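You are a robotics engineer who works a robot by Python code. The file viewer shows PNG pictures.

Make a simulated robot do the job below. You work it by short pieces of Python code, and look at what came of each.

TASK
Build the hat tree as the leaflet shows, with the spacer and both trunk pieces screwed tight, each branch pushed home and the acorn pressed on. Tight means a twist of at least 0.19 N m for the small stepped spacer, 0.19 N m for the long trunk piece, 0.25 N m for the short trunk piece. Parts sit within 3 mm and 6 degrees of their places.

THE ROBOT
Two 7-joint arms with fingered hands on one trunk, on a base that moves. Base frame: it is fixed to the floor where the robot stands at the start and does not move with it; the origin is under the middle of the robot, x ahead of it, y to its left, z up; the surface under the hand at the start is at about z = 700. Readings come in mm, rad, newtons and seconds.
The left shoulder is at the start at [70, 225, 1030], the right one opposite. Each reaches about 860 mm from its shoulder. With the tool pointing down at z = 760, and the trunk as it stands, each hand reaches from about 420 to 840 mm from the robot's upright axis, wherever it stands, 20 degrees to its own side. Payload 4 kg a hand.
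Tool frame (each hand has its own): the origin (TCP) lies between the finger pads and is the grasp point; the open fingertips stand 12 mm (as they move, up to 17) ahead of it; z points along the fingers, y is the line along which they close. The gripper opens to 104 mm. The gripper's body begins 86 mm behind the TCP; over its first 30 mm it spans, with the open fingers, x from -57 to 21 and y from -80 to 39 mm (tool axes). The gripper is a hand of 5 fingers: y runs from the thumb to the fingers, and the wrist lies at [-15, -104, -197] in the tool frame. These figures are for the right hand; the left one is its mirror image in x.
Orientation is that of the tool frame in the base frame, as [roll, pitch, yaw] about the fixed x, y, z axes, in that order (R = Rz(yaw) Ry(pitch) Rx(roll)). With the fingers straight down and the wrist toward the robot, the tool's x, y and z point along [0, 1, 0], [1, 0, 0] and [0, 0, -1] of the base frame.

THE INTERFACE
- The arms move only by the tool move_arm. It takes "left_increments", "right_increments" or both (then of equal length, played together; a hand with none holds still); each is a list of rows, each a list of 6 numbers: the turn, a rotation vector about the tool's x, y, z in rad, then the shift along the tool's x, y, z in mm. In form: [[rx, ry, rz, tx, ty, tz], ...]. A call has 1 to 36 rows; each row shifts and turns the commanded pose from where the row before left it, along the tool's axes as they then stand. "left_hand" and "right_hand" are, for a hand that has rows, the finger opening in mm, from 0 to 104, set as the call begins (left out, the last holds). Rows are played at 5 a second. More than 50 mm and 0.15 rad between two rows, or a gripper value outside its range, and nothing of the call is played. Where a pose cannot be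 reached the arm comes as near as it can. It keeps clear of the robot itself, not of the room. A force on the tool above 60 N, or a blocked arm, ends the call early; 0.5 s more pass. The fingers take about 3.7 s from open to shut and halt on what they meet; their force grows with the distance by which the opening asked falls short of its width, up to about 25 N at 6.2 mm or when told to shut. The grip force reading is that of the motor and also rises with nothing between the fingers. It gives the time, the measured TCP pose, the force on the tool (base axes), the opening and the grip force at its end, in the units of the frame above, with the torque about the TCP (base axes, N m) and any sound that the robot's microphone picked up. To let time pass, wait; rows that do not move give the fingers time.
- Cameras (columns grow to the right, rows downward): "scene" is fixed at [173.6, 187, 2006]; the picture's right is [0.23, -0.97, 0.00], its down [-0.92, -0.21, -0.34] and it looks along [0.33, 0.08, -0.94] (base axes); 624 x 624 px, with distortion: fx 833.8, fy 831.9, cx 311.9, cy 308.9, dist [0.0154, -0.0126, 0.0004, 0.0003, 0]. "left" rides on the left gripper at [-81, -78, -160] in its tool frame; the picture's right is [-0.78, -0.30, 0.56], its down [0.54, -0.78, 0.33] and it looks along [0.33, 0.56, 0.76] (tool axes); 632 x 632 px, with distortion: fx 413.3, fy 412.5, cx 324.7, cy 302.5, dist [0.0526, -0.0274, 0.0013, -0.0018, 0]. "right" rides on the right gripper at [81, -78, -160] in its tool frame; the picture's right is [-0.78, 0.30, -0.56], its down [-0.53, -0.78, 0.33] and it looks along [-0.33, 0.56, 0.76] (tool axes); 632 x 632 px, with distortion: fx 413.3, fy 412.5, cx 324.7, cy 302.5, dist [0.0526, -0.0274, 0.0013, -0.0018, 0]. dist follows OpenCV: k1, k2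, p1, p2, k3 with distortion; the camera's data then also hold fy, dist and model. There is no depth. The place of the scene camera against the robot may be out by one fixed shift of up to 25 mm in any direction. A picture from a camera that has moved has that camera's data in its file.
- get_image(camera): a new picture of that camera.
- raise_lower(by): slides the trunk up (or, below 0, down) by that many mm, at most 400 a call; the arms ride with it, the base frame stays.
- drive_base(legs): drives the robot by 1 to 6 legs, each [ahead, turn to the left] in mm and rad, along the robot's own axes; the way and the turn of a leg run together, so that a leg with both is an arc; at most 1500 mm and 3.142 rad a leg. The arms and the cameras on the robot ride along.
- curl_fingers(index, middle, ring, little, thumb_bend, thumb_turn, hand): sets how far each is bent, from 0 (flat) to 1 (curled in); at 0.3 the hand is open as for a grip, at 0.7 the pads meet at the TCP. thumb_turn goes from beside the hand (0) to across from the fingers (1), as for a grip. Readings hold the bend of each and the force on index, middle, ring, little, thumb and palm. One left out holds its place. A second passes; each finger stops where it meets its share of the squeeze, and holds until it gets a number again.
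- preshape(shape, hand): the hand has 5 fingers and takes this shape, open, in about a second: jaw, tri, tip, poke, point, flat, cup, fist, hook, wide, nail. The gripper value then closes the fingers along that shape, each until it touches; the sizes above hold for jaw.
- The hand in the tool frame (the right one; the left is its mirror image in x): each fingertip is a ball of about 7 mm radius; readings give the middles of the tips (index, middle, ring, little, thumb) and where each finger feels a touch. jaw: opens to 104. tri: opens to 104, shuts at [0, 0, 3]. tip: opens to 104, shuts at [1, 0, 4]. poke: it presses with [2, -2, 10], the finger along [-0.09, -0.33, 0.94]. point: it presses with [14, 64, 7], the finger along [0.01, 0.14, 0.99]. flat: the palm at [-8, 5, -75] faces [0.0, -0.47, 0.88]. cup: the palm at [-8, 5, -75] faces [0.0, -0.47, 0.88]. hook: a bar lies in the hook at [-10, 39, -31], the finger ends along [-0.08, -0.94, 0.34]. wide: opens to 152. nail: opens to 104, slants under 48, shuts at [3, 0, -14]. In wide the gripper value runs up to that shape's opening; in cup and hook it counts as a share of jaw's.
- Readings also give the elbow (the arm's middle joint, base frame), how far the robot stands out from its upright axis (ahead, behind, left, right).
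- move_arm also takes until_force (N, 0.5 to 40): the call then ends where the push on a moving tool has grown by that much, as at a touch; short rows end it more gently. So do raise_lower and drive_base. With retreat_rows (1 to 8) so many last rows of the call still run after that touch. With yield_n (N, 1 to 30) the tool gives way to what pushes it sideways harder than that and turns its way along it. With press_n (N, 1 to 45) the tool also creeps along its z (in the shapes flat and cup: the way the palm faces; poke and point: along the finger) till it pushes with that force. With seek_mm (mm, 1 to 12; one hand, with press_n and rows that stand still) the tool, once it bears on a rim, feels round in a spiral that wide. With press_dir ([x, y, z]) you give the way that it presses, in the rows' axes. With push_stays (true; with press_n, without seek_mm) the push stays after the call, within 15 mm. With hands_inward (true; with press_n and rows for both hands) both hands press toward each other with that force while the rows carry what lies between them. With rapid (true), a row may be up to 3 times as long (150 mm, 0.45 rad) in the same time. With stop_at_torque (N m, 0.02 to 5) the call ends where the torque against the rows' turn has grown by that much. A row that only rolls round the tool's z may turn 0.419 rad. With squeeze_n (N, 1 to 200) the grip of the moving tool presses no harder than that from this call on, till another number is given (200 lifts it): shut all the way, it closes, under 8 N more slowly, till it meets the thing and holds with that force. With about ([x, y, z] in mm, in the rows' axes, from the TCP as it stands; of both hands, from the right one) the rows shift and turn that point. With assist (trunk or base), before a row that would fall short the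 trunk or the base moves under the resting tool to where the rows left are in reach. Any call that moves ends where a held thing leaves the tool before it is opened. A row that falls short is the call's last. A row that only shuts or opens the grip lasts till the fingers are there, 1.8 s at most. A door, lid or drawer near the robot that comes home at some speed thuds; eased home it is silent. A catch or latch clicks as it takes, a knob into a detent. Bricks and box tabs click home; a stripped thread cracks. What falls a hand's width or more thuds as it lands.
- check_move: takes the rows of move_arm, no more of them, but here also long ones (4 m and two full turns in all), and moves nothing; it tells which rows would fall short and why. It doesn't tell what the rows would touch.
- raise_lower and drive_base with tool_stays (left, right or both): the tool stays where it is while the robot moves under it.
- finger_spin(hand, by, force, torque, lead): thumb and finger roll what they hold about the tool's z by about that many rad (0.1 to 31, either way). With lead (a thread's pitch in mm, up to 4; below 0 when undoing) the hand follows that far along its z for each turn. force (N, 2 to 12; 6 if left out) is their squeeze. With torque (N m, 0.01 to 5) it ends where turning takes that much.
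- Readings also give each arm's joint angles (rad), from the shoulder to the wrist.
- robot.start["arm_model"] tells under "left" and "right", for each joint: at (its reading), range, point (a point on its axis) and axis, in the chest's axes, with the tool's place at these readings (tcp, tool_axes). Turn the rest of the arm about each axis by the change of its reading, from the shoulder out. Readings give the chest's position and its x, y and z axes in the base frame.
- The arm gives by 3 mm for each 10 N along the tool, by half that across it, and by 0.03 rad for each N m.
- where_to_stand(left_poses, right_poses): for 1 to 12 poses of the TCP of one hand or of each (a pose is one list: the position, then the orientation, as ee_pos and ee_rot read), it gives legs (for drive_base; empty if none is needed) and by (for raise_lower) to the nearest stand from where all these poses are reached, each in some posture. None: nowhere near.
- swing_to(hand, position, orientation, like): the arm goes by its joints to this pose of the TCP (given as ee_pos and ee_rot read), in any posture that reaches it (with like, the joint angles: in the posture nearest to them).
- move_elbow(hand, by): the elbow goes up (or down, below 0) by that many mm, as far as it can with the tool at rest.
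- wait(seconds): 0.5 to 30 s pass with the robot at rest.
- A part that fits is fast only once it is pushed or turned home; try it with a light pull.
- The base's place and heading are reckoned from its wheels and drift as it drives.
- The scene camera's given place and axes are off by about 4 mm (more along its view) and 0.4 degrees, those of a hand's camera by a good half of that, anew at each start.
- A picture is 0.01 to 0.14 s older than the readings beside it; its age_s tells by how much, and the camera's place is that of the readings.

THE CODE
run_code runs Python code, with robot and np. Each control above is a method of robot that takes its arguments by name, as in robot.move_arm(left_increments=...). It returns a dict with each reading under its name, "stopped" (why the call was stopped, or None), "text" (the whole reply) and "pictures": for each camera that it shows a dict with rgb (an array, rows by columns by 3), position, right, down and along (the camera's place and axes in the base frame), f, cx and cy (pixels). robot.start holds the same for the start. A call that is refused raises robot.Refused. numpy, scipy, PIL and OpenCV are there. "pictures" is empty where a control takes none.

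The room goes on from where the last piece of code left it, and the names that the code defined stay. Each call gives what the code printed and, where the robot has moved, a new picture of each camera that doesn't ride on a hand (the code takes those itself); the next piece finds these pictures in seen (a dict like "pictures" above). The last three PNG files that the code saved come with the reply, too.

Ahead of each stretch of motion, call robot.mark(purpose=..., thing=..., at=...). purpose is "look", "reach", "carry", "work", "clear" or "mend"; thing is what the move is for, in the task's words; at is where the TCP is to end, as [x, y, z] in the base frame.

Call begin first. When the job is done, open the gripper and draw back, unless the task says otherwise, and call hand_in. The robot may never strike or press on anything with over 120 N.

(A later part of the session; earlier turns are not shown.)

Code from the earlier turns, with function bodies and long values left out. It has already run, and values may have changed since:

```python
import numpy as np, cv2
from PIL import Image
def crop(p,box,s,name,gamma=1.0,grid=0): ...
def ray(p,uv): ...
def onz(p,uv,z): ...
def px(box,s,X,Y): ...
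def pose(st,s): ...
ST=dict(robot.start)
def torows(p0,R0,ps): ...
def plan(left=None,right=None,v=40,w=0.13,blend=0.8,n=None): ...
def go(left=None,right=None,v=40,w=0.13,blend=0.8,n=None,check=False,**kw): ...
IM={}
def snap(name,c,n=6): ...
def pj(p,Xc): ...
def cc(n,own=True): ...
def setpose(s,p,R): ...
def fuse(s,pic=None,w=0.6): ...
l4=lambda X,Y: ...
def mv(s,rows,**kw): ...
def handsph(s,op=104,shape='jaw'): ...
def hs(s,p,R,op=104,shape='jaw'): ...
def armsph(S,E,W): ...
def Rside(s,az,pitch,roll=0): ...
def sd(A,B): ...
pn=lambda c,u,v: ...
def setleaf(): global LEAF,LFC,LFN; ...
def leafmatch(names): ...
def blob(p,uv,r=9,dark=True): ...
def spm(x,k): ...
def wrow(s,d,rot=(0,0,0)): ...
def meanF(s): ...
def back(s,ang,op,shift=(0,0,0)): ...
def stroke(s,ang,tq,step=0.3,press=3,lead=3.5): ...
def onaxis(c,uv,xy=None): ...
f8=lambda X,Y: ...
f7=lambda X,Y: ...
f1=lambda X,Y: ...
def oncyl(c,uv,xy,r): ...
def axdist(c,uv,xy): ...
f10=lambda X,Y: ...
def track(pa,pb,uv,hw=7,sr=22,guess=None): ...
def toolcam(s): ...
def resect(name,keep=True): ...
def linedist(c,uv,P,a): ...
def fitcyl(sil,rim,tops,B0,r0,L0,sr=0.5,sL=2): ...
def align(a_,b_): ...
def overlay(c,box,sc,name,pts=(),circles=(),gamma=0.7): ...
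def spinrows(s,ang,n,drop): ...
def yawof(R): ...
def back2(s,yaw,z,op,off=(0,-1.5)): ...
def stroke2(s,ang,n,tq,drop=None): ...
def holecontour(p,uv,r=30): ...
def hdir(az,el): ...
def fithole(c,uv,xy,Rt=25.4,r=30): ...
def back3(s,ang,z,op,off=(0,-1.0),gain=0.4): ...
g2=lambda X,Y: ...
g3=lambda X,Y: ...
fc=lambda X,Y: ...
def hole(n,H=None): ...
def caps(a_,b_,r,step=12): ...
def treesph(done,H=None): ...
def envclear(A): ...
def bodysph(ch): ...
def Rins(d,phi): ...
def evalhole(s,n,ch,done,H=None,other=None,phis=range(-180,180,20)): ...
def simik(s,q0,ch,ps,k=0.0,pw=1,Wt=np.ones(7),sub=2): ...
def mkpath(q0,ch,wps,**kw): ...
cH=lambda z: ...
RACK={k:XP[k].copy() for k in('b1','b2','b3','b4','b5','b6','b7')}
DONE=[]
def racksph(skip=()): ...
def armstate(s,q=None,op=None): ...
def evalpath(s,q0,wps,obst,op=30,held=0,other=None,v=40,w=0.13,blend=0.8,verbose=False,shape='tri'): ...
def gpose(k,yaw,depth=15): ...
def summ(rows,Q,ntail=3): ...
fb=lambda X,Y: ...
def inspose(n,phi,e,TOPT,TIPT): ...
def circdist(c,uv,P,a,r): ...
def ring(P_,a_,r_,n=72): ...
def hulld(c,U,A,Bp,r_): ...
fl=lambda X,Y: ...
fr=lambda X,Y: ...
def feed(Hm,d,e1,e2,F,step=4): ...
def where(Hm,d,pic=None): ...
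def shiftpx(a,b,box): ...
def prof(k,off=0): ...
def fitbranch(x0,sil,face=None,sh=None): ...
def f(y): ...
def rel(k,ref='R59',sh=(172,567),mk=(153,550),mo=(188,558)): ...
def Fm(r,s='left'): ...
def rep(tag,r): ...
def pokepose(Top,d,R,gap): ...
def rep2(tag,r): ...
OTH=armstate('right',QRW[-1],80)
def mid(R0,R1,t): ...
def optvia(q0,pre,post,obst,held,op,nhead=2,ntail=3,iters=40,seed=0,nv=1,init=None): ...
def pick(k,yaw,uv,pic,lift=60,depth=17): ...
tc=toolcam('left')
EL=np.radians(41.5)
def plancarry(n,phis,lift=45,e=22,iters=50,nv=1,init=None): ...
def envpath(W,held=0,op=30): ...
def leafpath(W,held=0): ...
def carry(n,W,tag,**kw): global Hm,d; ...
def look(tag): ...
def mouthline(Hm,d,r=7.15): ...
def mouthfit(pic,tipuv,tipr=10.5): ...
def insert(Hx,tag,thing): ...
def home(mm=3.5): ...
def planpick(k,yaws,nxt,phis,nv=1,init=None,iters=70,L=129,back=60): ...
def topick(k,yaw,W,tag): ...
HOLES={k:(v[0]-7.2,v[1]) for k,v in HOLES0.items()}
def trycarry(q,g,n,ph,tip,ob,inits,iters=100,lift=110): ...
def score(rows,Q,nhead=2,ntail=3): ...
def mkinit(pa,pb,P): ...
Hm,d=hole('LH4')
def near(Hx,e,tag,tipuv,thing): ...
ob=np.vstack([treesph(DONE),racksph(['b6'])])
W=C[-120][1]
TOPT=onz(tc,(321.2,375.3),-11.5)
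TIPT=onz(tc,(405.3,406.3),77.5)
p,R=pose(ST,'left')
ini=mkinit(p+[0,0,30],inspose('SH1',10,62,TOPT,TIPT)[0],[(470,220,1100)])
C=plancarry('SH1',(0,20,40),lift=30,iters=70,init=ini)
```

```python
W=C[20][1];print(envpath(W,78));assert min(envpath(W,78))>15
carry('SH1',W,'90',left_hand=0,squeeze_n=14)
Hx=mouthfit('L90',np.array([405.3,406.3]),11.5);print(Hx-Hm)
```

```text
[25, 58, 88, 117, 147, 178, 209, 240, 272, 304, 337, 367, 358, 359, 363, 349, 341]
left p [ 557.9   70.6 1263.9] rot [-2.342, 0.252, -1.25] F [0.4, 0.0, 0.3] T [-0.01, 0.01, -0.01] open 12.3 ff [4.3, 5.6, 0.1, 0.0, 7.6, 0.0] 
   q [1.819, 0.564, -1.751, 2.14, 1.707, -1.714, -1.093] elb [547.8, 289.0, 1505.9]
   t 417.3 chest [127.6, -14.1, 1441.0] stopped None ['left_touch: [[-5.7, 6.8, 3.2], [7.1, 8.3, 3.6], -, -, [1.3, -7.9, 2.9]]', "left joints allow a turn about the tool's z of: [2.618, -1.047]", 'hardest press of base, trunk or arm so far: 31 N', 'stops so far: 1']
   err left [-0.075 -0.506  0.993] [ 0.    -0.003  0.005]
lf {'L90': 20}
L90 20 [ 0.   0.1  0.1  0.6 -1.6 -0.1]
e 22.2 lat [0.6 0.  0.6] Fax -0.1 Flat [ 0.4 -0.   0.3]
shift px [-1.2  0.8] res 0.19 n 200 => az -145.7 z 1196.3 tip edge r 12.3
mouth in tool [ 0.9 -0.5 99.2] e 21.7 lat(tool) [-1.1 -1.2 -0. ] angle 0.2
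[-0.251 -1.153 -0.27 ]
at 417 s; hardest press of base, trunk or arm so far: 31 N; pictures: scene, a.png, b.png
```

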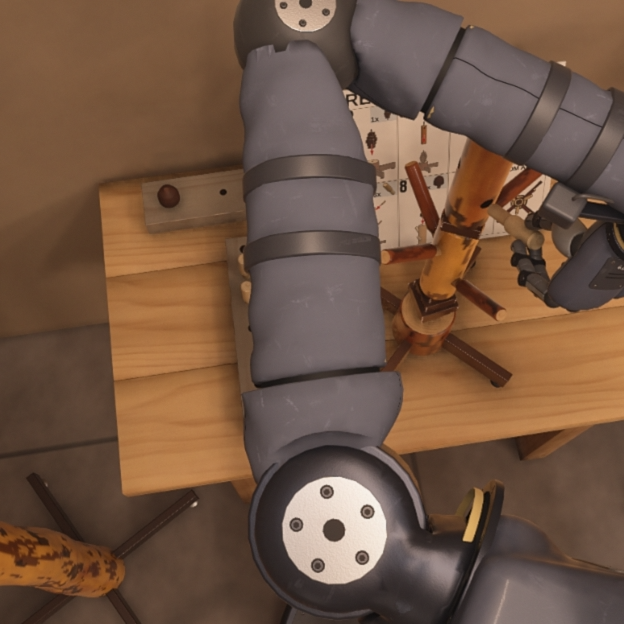

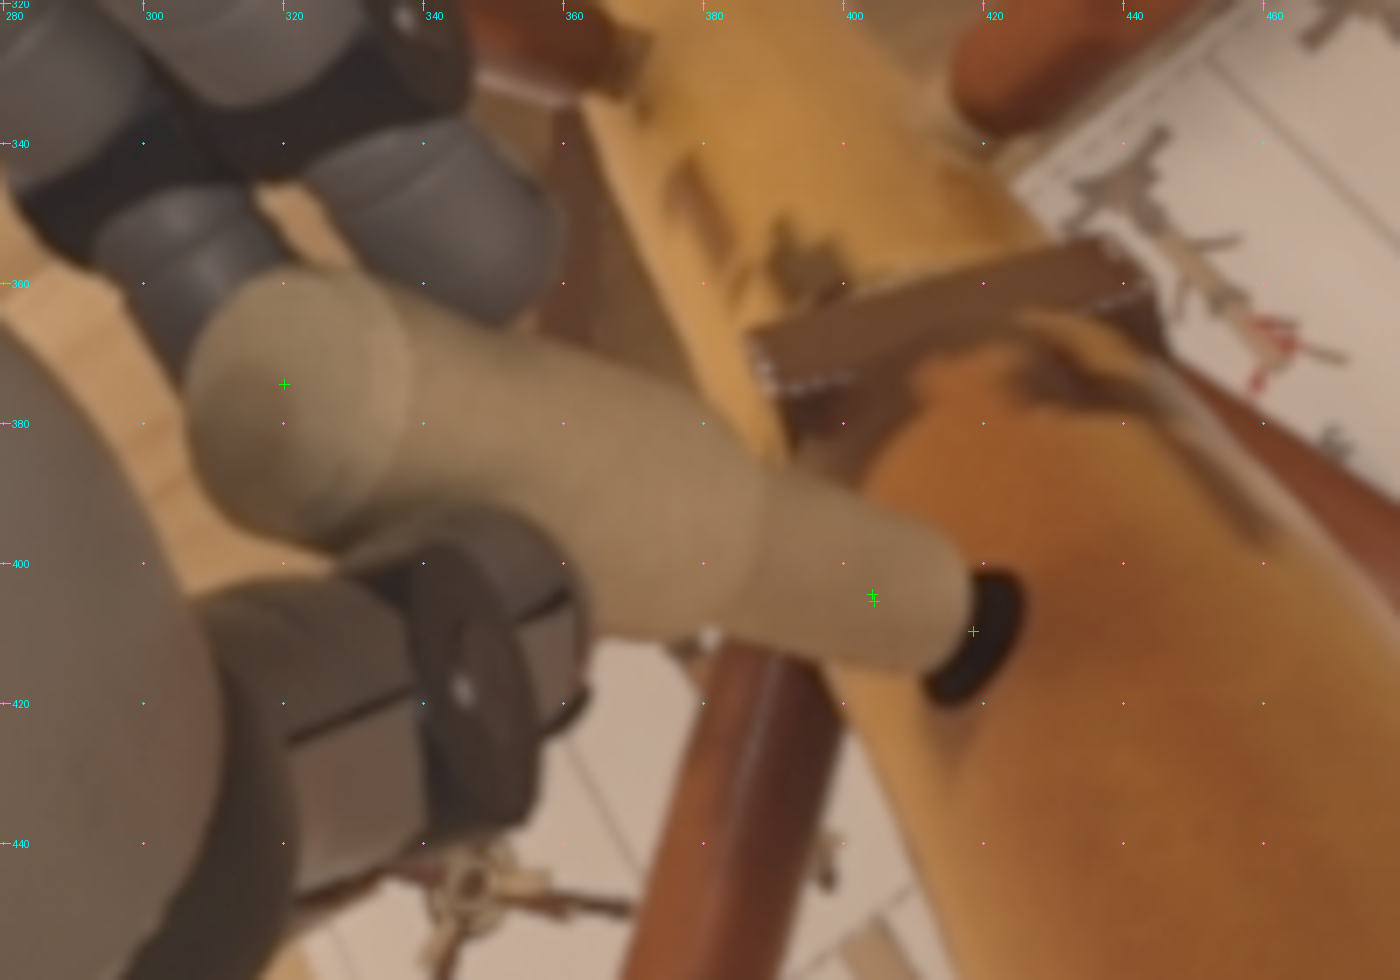

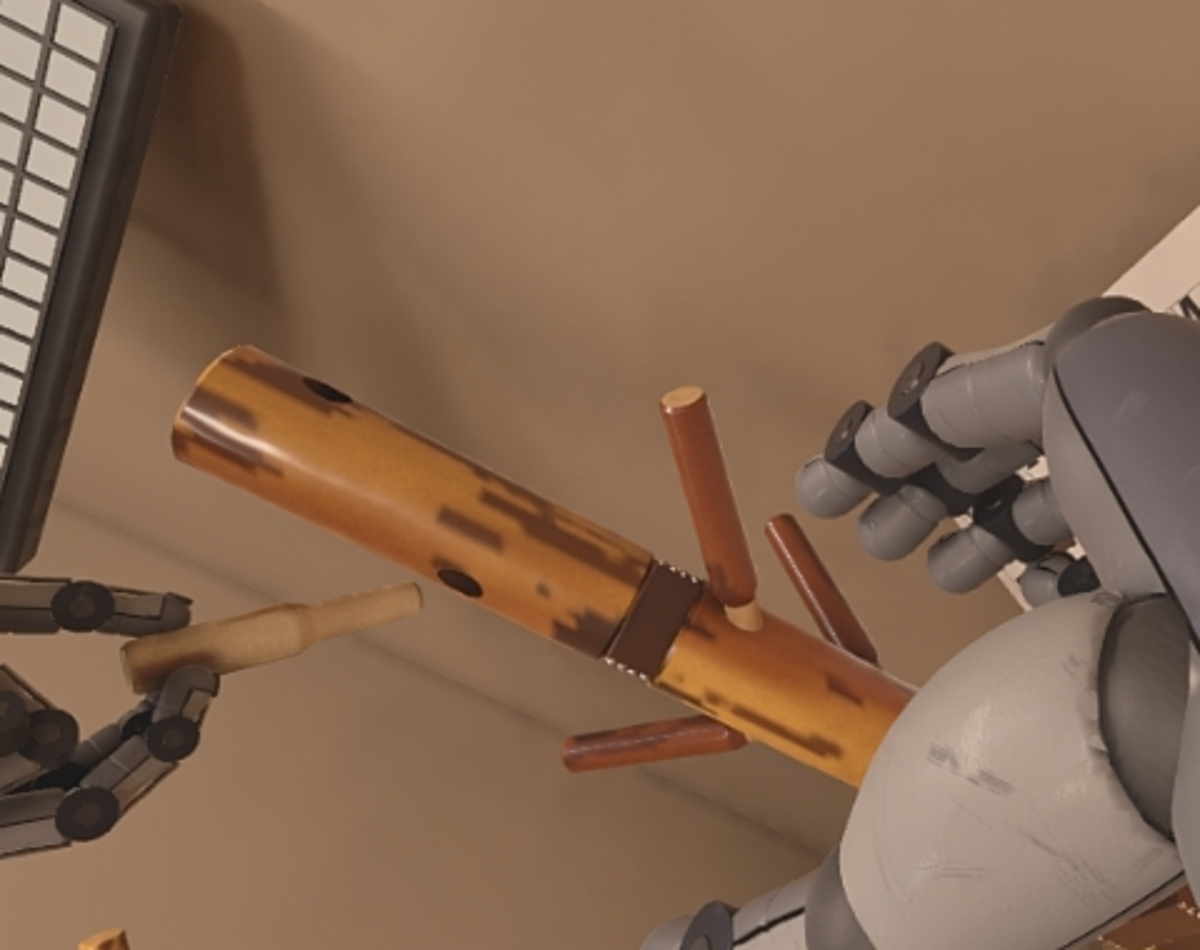

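```python
cL=cc('L90');cR=resect('R90');p,R=fuse('left',IM['L90'])
def tri2(c1,u1,c2,u2):
    (o1,v1),(o2,v2)=ray(c1,u1),ray(c2,u2);t=np.linalg.lstsq(np.c_[v1,-v2],o2-o1,rcond=None)[0];a_,b_=o1+v1*t[0],o2+v2*t[1];return (a_+b_)/2,np.linalg.norm(a_-b_)
for nm,u1,u2 in (('tip',(408.2,404.9),px((0,100),2.5,416,598)),('top',(320.3,376),px((0,100),2.5,128,669)),('mouth',(417.3,410.6),px((0,100),2.5,458,582))):
    X,e_=tri2(cL,u1,cR,u2);print(nm,X.round(1),(R.T@(X-p)).round(1),round(e_,1))
TOPT=onz(tc,(320.3,376),-11.5);TIPT=onz(tc,(408.2,404.9),77.5);print(TOPT,TIPT)
```

```text
lf {'R90': 7}
R90 7 [-0.4 -0.3  0.3  0.2  0.2  0.5]
tip [ 610.3  103.8 1207.3] [-0.5  0.1 83.1] 0.6
top [ 552.5   65.3 1269.6] [  1.8   0.3 -10.2] 0.1
mouth [ 622.   109.1 1196.8] [ 0.9 -1.3 99.6] 0.6
[  1.338   0.127 -11.5  ] [-2.068 -1.416 77.5  ]
at 417 s; hardest press of base, trunk or arm so far: 31 N; pictures: none, as the robot has not moved
```

```python
TOPT=onz(tc,(320.3,376),-10.7);TIPT=onz(tc,(408.2,404.9),80.5);print(TOPT,TIPT)
d=hdir(np.radians(-147),EL)
def insert(Hx,tag,thing,F=2.5,e2=-31):
    p,R=pose(ST,'left')
    robot.mark(purpose='work',thing=thing,at=[float(v) for v in Hx-d*26-R@TIPT])
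    r=feed(Hx,d,11,e2,F,step=3);look(tag);return r
r=insert(Hx,'91','short branch')
if where(Hm,d,IM['L91'])<-22: home(2.5);snap('L92','left',4);snap('R92','right',4);where(Hm,d,IM['L92']);print(track(IM['R90'],IM['R92'],(96,240),8,8))
```

```text
[  1.771   0.541 -10.7  ] [-1.087 -0.455 80.5  ]
left p [ 586.9   89.8 1231.5] rot [-2.343, 0.243, -1.26] F [0.5, -0.1, -0.6] T [-0.03, 0.01, -0.03] open 11.9 ff [5.1, 6.8, 0.0, 0.0, 9.6, 0.0] 
   q [1.758, 0.628, -1.801, 2.1, 1.592, -1.674, -1.197] elb [546.6, 310.1, 1485.5]
   t 421.2 chest [126.9, -13.7, 1441.0] stopped stopped in row 16 (left hand): the force on the tool changed by as much as was asked; the commanded pose now lies on the row's line, as far along as the tool got ['left_touch: [[-5.6, 6.4, 4.0], [6.4, 6.5, 4.2], -, -, [0.3, -9.4, 3.2]]', "left joints allow a turn about the tool's z of: [2.618, -1.222]", 'hardest press of base, trunk or arm so far: 31 N', 'stops so far: 1', "stopped in row 16 (left hand): the force on the tool changed by as much as was asked; the commanded pose now lies on the row's line, as far along as the tool got"]
lf {'L91': 18}
L91 18 [-0.5  0.2  0.6  0.8 -0.3  1.9]
e -27.8 lat [-0.1 -1.5 -1. ] Fax -0.7 Flat [ 0.1 -0.4 -0.2]
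e -27.8 lat [-0.  -1.7 -1. ] Fax -0.7 Flat [ 0.1 -0.4 -0.2]
F (3.9, array([-0.1,  0.3,  0.1])) moved -0.0 [8.2, 11.4, 0.1, 0.1, 12.7, 0.0] []
e -27.9 lat [ 0.  -2.  -1.2] Fax 3.4 Flat [ 0.2 -0.9 -0.3]
(array([ 97.118, 239.412]), np.float32(0.892779))
at 422 s; hardest press of base, trunk or arm so far: 31 N; pictures: scene, a.png, b.png
```

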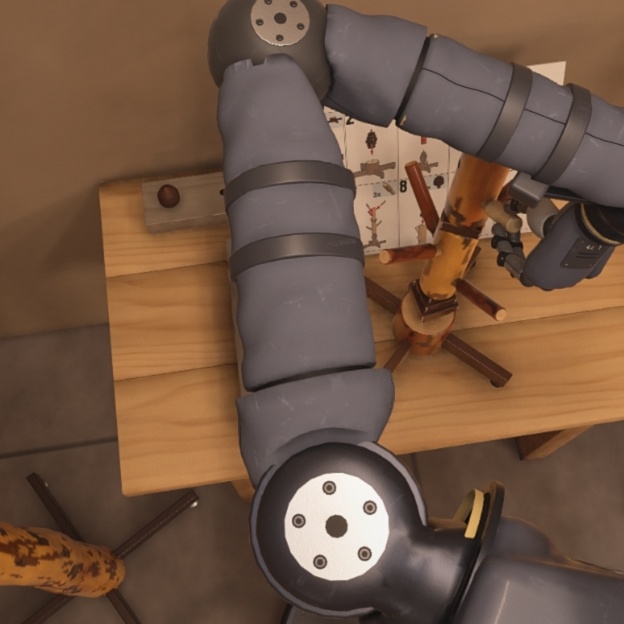

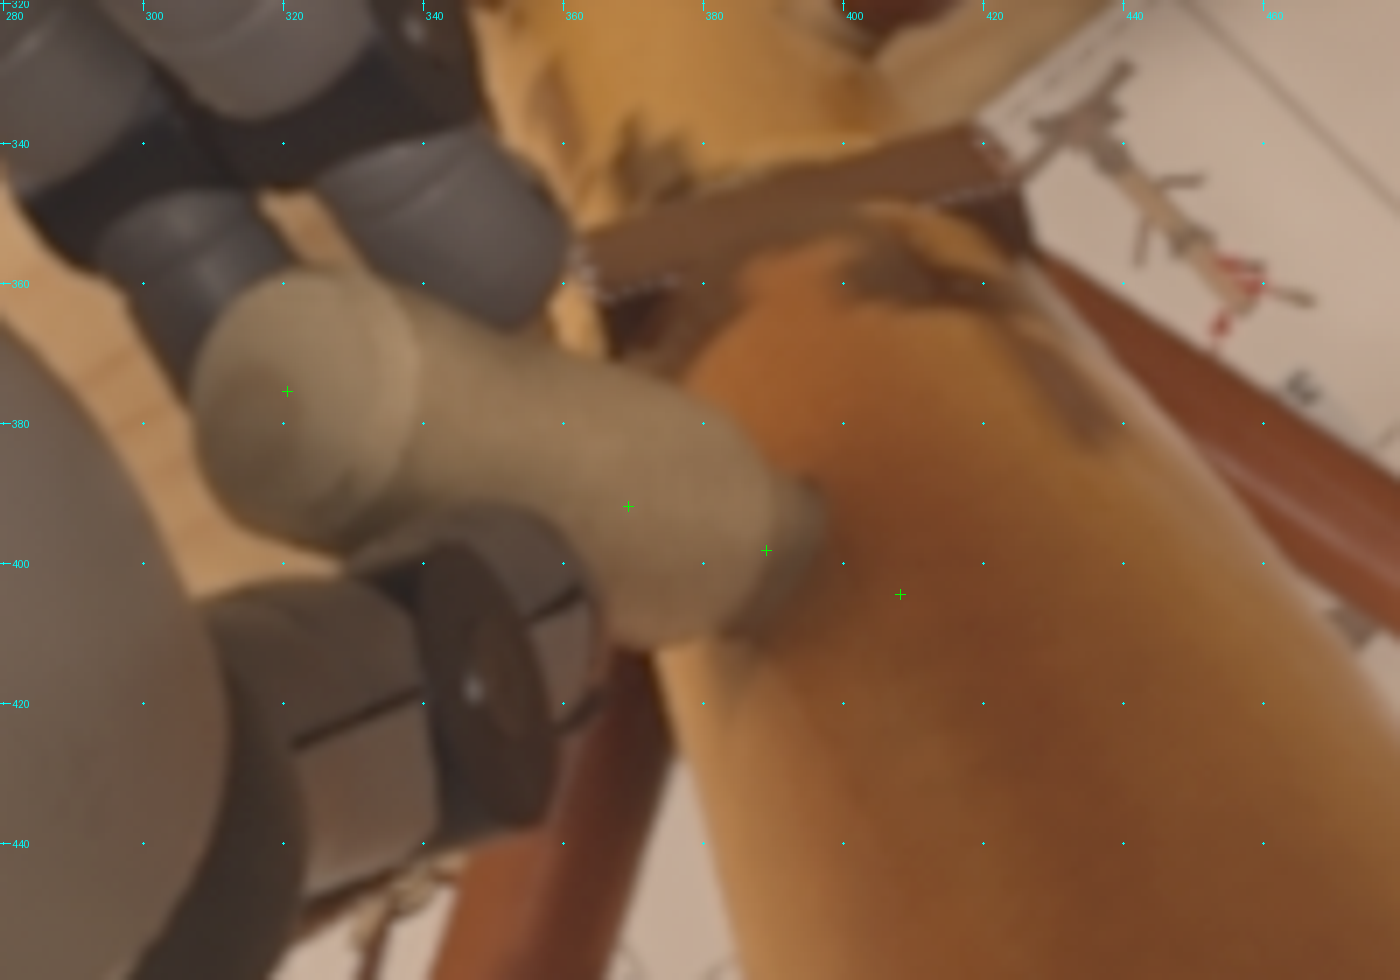

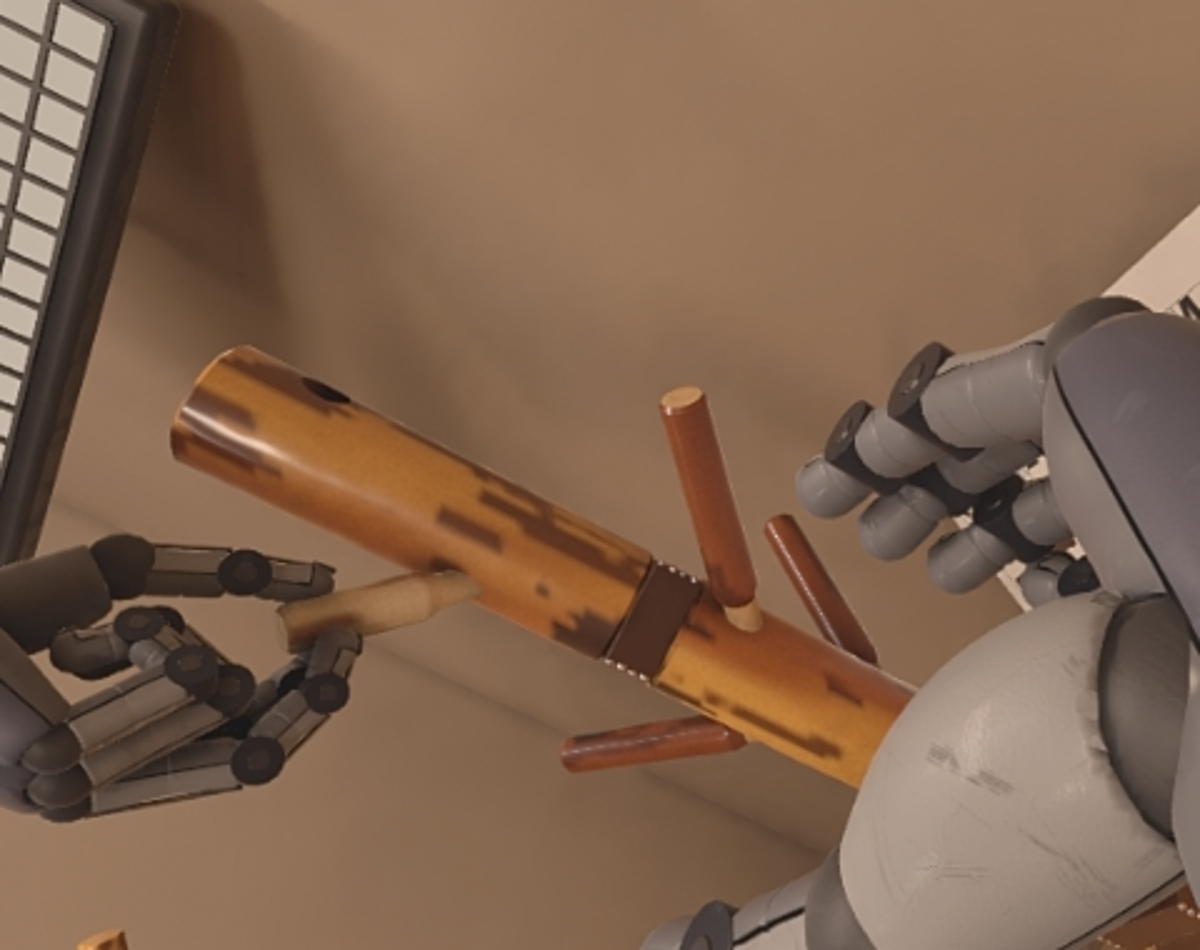

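```python
DONE.append('SH1');HOLES['SH2']=(-26.5,1276.5);HOLES['SH3']=(93.0,1236.5);HOLES['SH1']=(-147,1196.5)
N_TOP=np.array([0,0.5,-12.]);tipS=N_TOP+[0,0,91]
p,R=pose(ST,'left')
ini=mkinit(p+d*60,gpose('b3',0,17)[0]+[0,0,75],[(490,190,1240),(520,350,1080)])
C=planpick('b3',(-35,-25),'SH2',(),nv=2,init=ini,iters=120,L=91)
ob=np.vstack([treesph(DONE),racksph(['b3'])])
for yaw in (-35,):
    g=gpose('b3',yaw,13);qg=evalpath('left',C[yaw][3][-1],[g],ob)[1][-1]
    for ph in (-20,5):
        A=trycarry(qg,g,'SH2',ph,tipS,ob,[mkinit(g[0]+[0,0,80],inspose('SH2',ph,62,N_TOP,tipS)[0],[(680,350,1150),(770,190,1330)])],iters=70,lift=80);print(yaw,ph,round(A[0],1),summ(A[2],A[3],4),A[3][-1].round(2),A[2][-1].round(),[w_[0].round().tolist() for w_ in A[1][1:3]])
```

```text
b3 -35 32.8 n27 arm82 body212 hand7 held7 oth204 marg17 err0 j6[-1.78 -0.37] dq0.21 [8, 25, 45, 65, 89, 101, 86, 63, 51, 55, 66, 55, 54, 60, 80, 105, 124, 136, 150, 166, 145, 123, 101, 80, 58, 30, 20]
   down [ 176.  194.    9.    9.  999.   48.    0. 1213.] [ 0.16  0.83 -0.7   0.71  2.38 -0.53 -1.72]
b3 -25 32.6 n25 arm101 body202 hand7 held7 oth204 marg16 err0 j6[-1.68 0.36] dq0.19 [8, 24, 33, 39, 48, 58, 57, 62, 69, 74, 72, 76, 61, 52, 47, 57, 79, 104, 121, 140, 139, 100, 63, 28, 17]
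   down [ 180.  226.    4.    4.  999.   51.    0. 1269.] [ 0.67  0.93 -2.05  0.82  1.11  0.43  0.56]
-35 -20 36.7 n23 arm77 body201 hand13 held27 oth254 marg2 err0 j6[-1.98 -0.38] dq0.24 [ 1.84  0.5  -1.8   1.22  1.73 -1.86  0.68] [ 154.  231.   22.  -25.  254.   15.    0. 1516.] [[739.0, 332.0, 1150.0], [776.0, 118.0, 1280.0]]
-35 5 35.9 n23 arm65 body201 hand13 held27 oth238 marg2 err0 j6[-1.98 -0.38] dq0.27 [ 1.73  0.56 -1.61  1.16  1.8  -1.84  0.3 ] [ 147.  238.   21.  -25.  246.   17.    0. 1486.] [[748.0, 301.0, 1150.0], [770.0, 88.0, 1290.0]]
at 422 s; hardest press of base, trunk or arm so far: 31 N; pictures: none, as the robot has not moved
```

```python
C2=planpick('b3',(-40,),'SH2',(),nv=2,init=C[-35][4],iters=60,L=91)
W=C2[-40][1];go(left=W,check=True)
assert C2[-40][0]<38
topick('b3',-40,W,'93')
```

```text
b3 -40 32.4 n26 arm97 body216 hand7 held7 oth204 marg15 err0 j6[-1.73 -0.45] dq0.18 [8, 25, 37, 45, 60, 71, 60, 50, 48, 61, 60, 50, 57, 70, 93, 116, 128, 142, 157, 155, 131, 107, 84, 60, 31, 22]
   down [ 175.  195.   10.   10.  999.   46.    0. 1212.] [ 0.21  0.81 -0.73  0.63  2.4  -0.62 -1.81]
26 rows: every row is in reach
left fingertips at the last pose, as now bent (base frame): [[616.0, 391.0, 818.0], [626.0, 404.0, 818.0], [626.0, 426.0, 887.0], [632.0, 437.0, 891.0], [602.0, 414.0, 819.0]]
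[359, 381, 372, 348, 324, 297, 271, 235, 200, 165, 130, 163, 196, 181, 168, 161, 168, 178, 189, 174, 157, 140, 125, 105, 73, 60]
left p [612.5 400.2 822.6] rot [-3.136, 0.006, 0.879] F [-0.3, -0.7, 1.1] T [0.0, 0.02, -0.01] open 38.8 ff [0.0, 0.0, 0.0, 0.0, 0.0, 0.0] 
   q [0.262, 1.033, -1.082, 0.932, 2.737, -0.442, -1.806] elb [352.3, 448.0, 1262.8]
   t 429.7 chest [127.4, -13.4, 1440.4] stopped None ["left joints allow a turn about the tool's z of: [0.698, -0.873]", 'hardest press of base, trunk or arm so far: 31 N', 'stops so far: 1']
   err left [-2.246 -1.676 -0.4  ] [-0.001  0.008  0.006]
lf {'L93': 24}
L93 24 [-0.5 -0.5  0.5  1.   0.4 -3.1]
at 430 s; hardest press of base, trunk or arm so far: 31 N; pictures: scene, a.png, b.png
```

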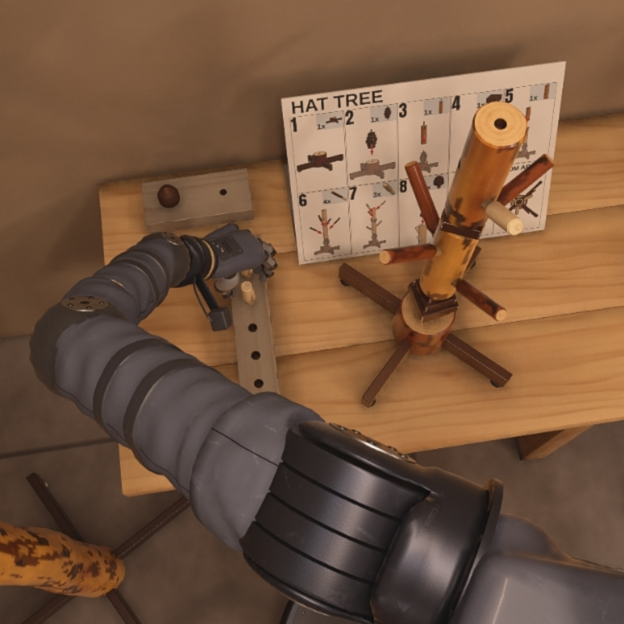

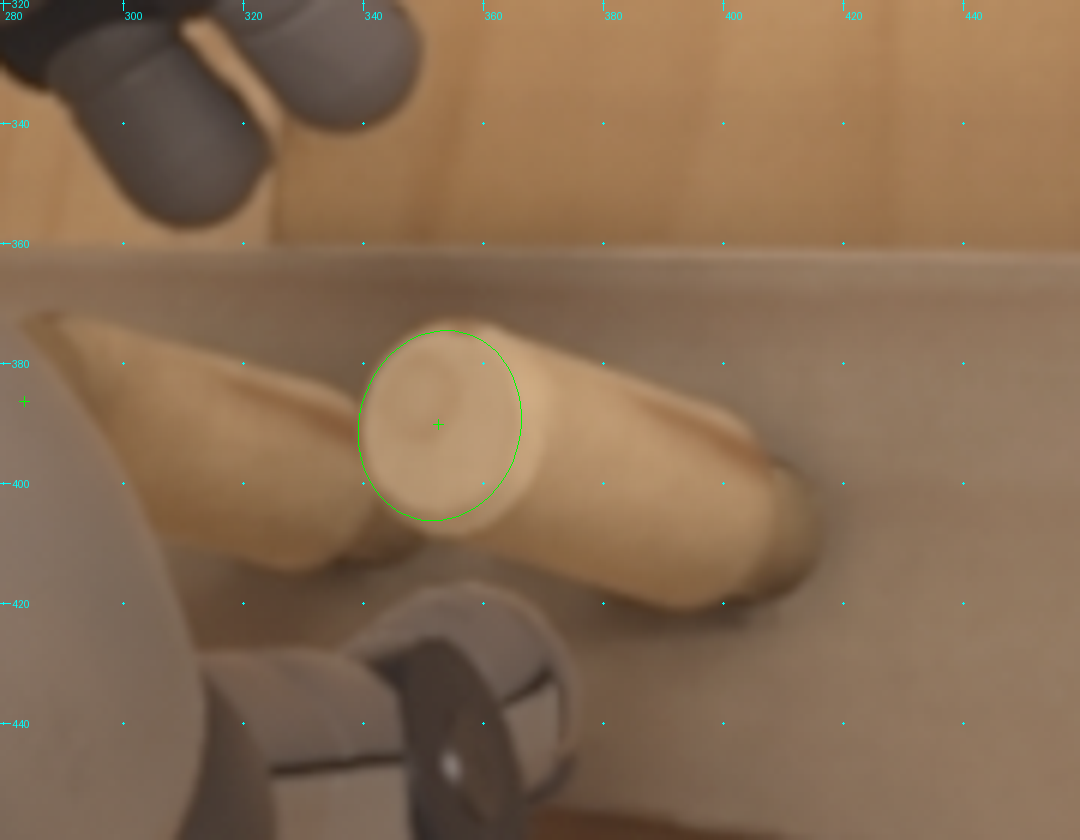

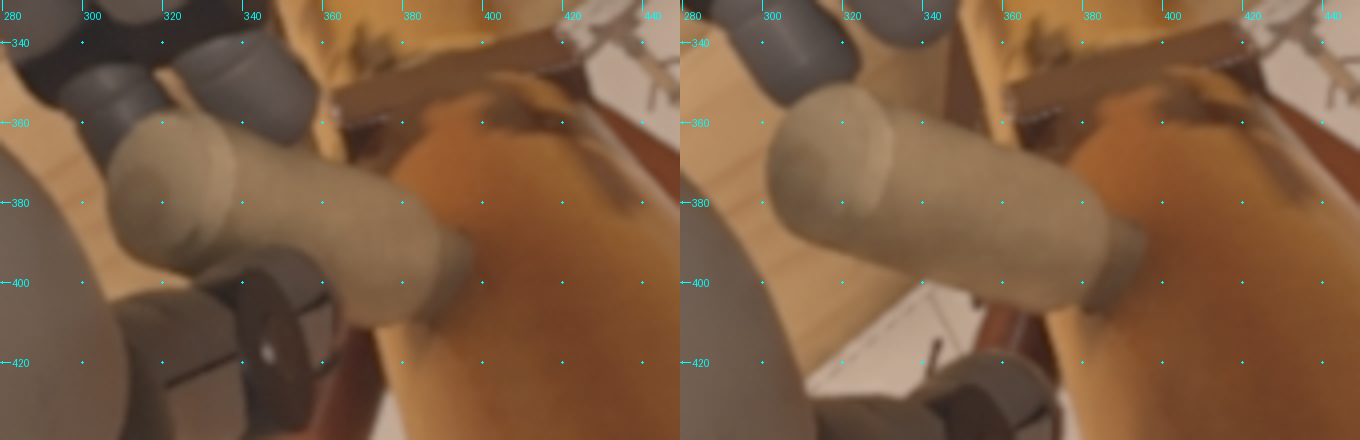

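```python
a=crop(IM['R91'],(100,305,205,375),7,'b.png',0.7,grid=10);b=crop(IM['R93'],(100,305,205,375),7,'b.png',0.7,grid=10)
im=Image.new('RGB',(a.width,2*a.height));im.paste(a,(0,0));im.paste(b,(0,a.height));im.save('b.png')
pick('b3',-40,(353.2,390.2),'L93',lift=60,depth=13)
```

```text
top [614.4 401.7 802. ] [-0.3 -0.2  0. ]
in tool [ 2.9 -0.1 20.1]
left p [614.6 405.1 789.2] rot [-3.136, 0.004, 0.879] F [0.3, -0.7, 0.0] T [-0.04, -0.03, -0.02] open 12.2 ff [7.2, 4.5, 0.1, 0.0, 8.9, 0.0] 
   q [0.26, 0.871, -0.946, 0.668, 2.625, -0.571, -1.859] elb [358.1, 414.1, 1227.2]
   t 432.3 chest [127.6, -13.4, 1440.5] stopped None ['left_mean force: [-0.08, -0.05, -0.05]', 'left_touch: [[-5.3, 12.0, 4.1], [5.4, 7.8, 3.9], -, -, [-1.1, -6.0, 2.6]]', 'right_mean force: [0.0, 0.01, 0.12]', "left joints allow a turn about the tool's z of: [0.175, -0.873]", 'hardest press of base, trunk or arm so far: 31 N', 'stops so far: 1']
[[-8.8, 15.1, 3.9], [9.9, 10.1, 3.5], [25.3, -6.9, -59.2], [35.9, -7.7, -66.6], [-0.6, -11.2, 2.7]]
left p [613.9 407.  848.1] rot [-3.136, 0.004, 0.879] F [0.2, 0.4, -0.1] T [0.04, 0.01, -0.02] open 10.9 ff [8.0, 6.1, 0.0, 0.0, 9.1, 0.0] 
   q [0.136, 1.072, -0.845, 1.026, 2.452, -0.464, -1.599] elb [332.9, 461.3, 1272.5]
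   t 433.8 chest [127.4, -13.3, 1440.3] stopped None ['left_touch: [[-6.9, 11.6, 4.1], [4.2, 7.9, 5.4], -, -, [-0.6, -6.3, 3.5]]', "left joints allow a turn about the tool's z of: [0.873, -0.873]", 'hardest press of base, trunk or arm so far: 31 N', 'stops so far: 1']
[[-8.8, 15.1, 3.9], [9.0, 10.1, 3.9], [24.9, -4.3, -66.2], [36.7, -5.5, -70.8], [-0.6, -11.2, 2.7]]
at 434 s; hardest press of base, trunk or arm so far: 31 N; pictures: scene, b.png, a.png
```

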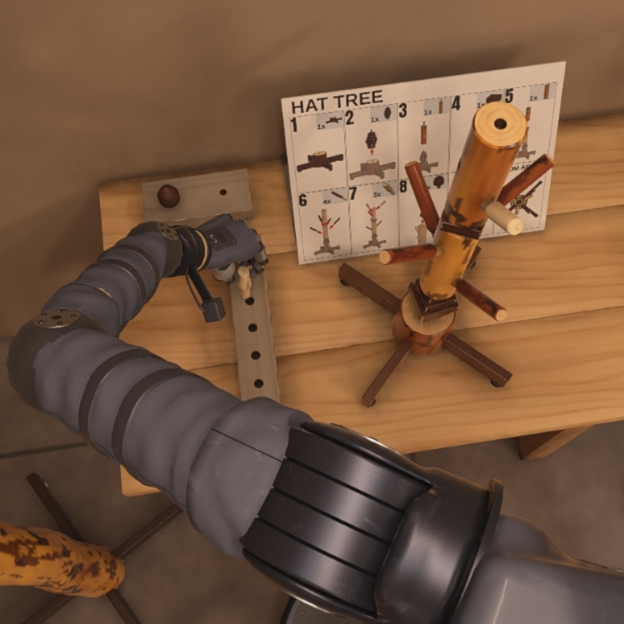

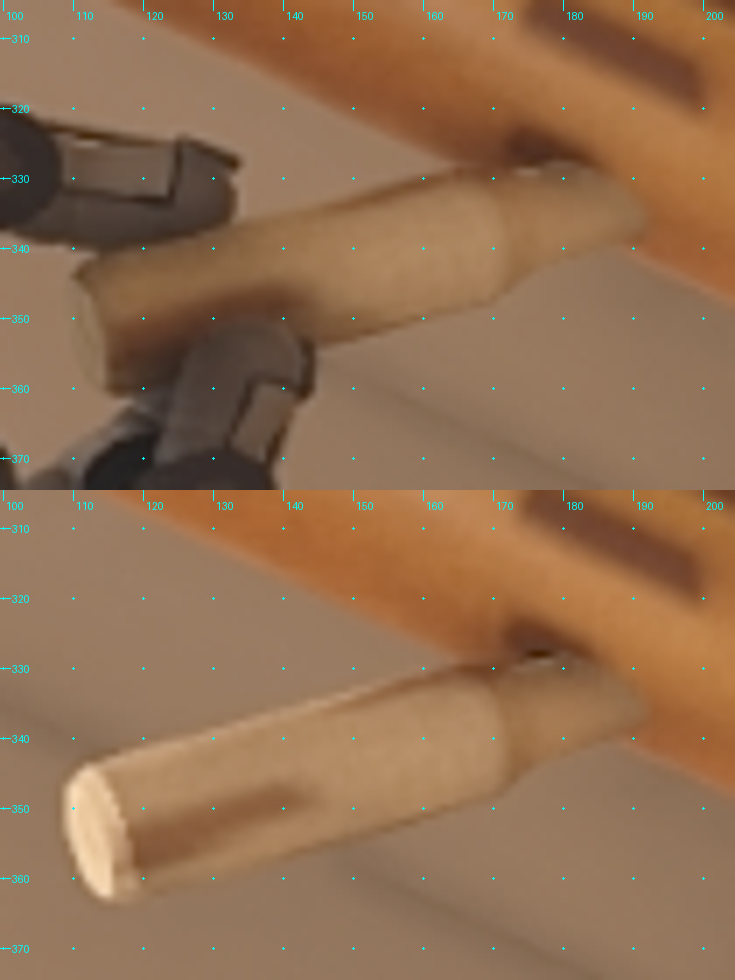

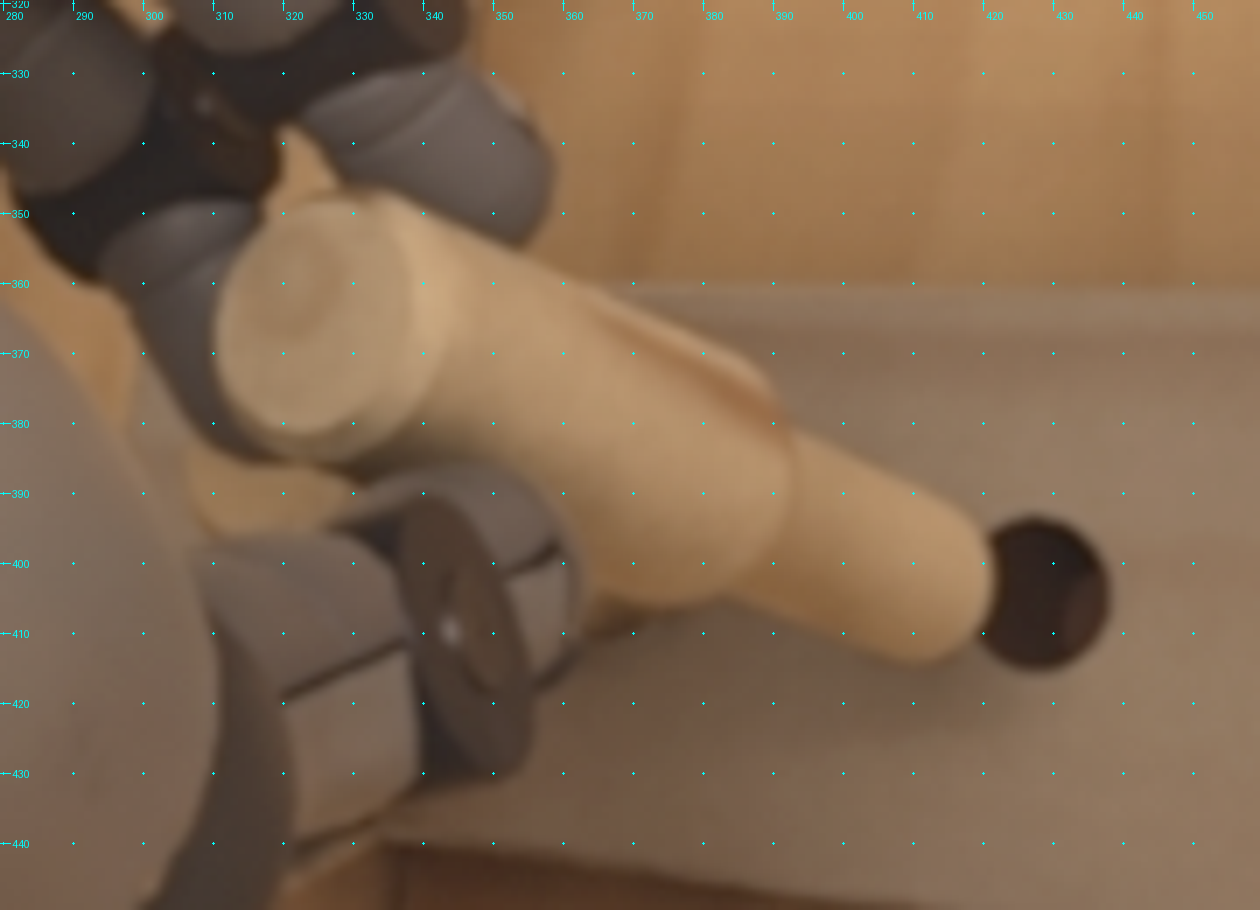

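```python
del RACK['b3']
TOPT=onz(tc,(324.5,364.8),-12.5);TIPT=onz(tc,(411,403),78.7);print(TOPT,TIPT)
def plancarry(n,phis,lift=45,e=22,iters=50,init=None,pre=40,ehome=-27):
    q=np.array(ST['left_joint angles']);p,R=pose(ST,'left');ob=np.vstack([treesph(DONE),racksph()]);out={}
    for ph in phis:
        post=[inspose(n,ph,e+pre,TOPT,TIPT),inspose(n,ph,e,TOPT,TIPT)]
        A=optvia(q,[(p+[0,0,lift],R)],post,ob,TIPT[2],14,nhead=1,iters=iters,nv=len(init),init=mkinit(p+[0,0,lift],post[0][0],init))
        r2,Q2=evalpath('left',A[3][-1],[inspose(n,ph,ehome,TOPT,TIPT)],ob,op=36,other=OTH,v=15)
        print(ph,round(A[0],1),summ(A[2],A[3]),'| in:',r2.min(0).round()[:6],r2[:,6].max().round(),Q2[-1].round(2),'env',min(envpath(A[1],TIPT[2])[1:]));out[ph]=A
    return out
C=plancarry('SH2',(-20,0,20),lift=40,iters=80,init=[(680,350,1150),(770,190,1330)],pre=20)
```

```text
[ -3.005   3.301 -12.5  ] [-3.803 -0.807 78.7  ]
-20 32.9 n20 arm74 body223 hand52 held27 oth263 marg1 err0 j6[-1.99 -0.39] dq0.22 | in: [162. 224.  19.  19. 256.   8.] 0.0 [ 1.89  0.52 -1.85  1.28  1.75 -1.8   0.69] env 62
0 29.1 n19 arm70 body227 hand51 held27 oth266 marg5 err0 j6[-1.95 -0.42] dq0.25 | in: [158. 230.  19.  19. 247.  11.] 0.0 [ 1.81  0.58 -1.71  1.23  1.81 -1.77  0.38] env 60
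20 30.5 n20 arm71 body227 hand51 held27 oth265 marg3 err0 j6[-1.97 -0.43] dq0.24 | in: [136. 231.  20.  20. 241.   9.] 0.0 [ 1.72  0.6  -1.59  1.13  1.91 -1.79  0.06] env 59
at 434 s; hardest press of base, trunk or arm so far: 31 N; pictures: none, as the robot has not moved
```

```python
W=C[0][1];evalpath('left',np.array(ST['left_joint angles']),W,np.vstack([treesph(DONE),racksph()]),op=14,held=80,other=OTH,verbose=True);print([w_[0].round().tolist() for w_ in W])
t_=robot.check_move(left_increments=torows(*pose(ST,'left'),plan(W)['left']))['text'];print(t_[:200]);assert 'every row is in reach' in t_
carry('SH2',W,'94')
Hx=mouthfit('L94',np.array([411,403.]),11.5);print(Hx-Hm)
```

```text
arm  142  122  118  121  125  131  132  129  127  114   82   70   82   99  116  131  146  156  159
 body  227  237  243  248  250  252  253  253  254  254  254  253  250  244  242  238  231  227  228
 hand   51   85  117  129  119  101   87   84   85   88   86   97   88   77   69   64   72   74   68
 held   27   34   56   87  121  149  125  109   96   82   70   75   91   72   51   32   23   17   11
other  326  326  326  326  326  326  326  326  326  326  326  326  311  299  291  283  277  268  266
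 marg   46   53   70   88  104  100   98   98   92   74   53   36   22   11    9    8    6    5    8
  err    0    0    0    0    0    0    0    0    0    0    0    0    0    0    0    0    0    0    0
 elbz 1281 1312 1337 1354 1364 1368 1369 1368 1366 1364 1367 1377 1394 1416 1435 1456 1478 1491 1495
q [ 1.75  0.44 -1.52  0.96  1.67 -1.92  0.28]
[[614.0, 407.0, 888.0], [731.0, 296.0, 1141.0], [748.0, 185.0, 1270.0], [746.0, 75.0, 1359.0], [733.0, 82.0, 1345.0]]
every row is in reach
left fingertips at the last pose, as now bent (base frame): [[733.0, 69.0, 1332.0], [739.0, 86.0, 1337.0], [781.0, 82.0, 1395.0], [788.0, 92.0, 1400.0], [722.0, 84.0, 1353.0]]
left p [ 731.9   79.7 1345.5] rot [-2.344, -0.012, 1.099] F [0.0, 0.0, -0.3] T [0.03, -0.03, 0.02] open 11.6 ff [8.3, 5.3, 0.1, 0.0, 8.5, 0.0] 
   q [1.778, 0.443, -1.578, 0.977, 1.714, -1.89, 0.286] elb [560.6, 252.6, 1502.3]
   t 438.2 chest [128.6, -12.4, 1441.5] stopped None ['left_touch: [[-6.4, 11.0, 3.9], [5.1, 8.1, 3.4], -, -, [-1.6, -6.2, 3.1]]', "left joints allow a turn about the tool's z of: [0.873, -1.396]", 'hardest press of base, trunk or arm so far: 31 N', 'stops so far: 1']
   err left [-1.02  -2.346  0.234] [ 0.004 -0.006 -0.003]
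lf {'L94': 31}
L94 31 [-0.3 -0.2  1.1  0.2  0.5  0.6]
e 22.3 lat [-0.9 -2.5 -0.4] Fax -0.2 Flat [ 0.1 -0.1 -0.2]
shift px [-0.4 -0.4] res 0.10 n 214 => az -25.9 z 1275.8 tip edge r 12.5
mouth in tool [ -0.9  -1.  101.5] e 22.7 lat(tool) [-3.1 -0.8 -0.1] angle 0.2
[ 0.784  0.189 -1.332]
at 438 s; hardest press of base, trunk or arm so far: 31 N; pictures: scene, a.png, b.png
```

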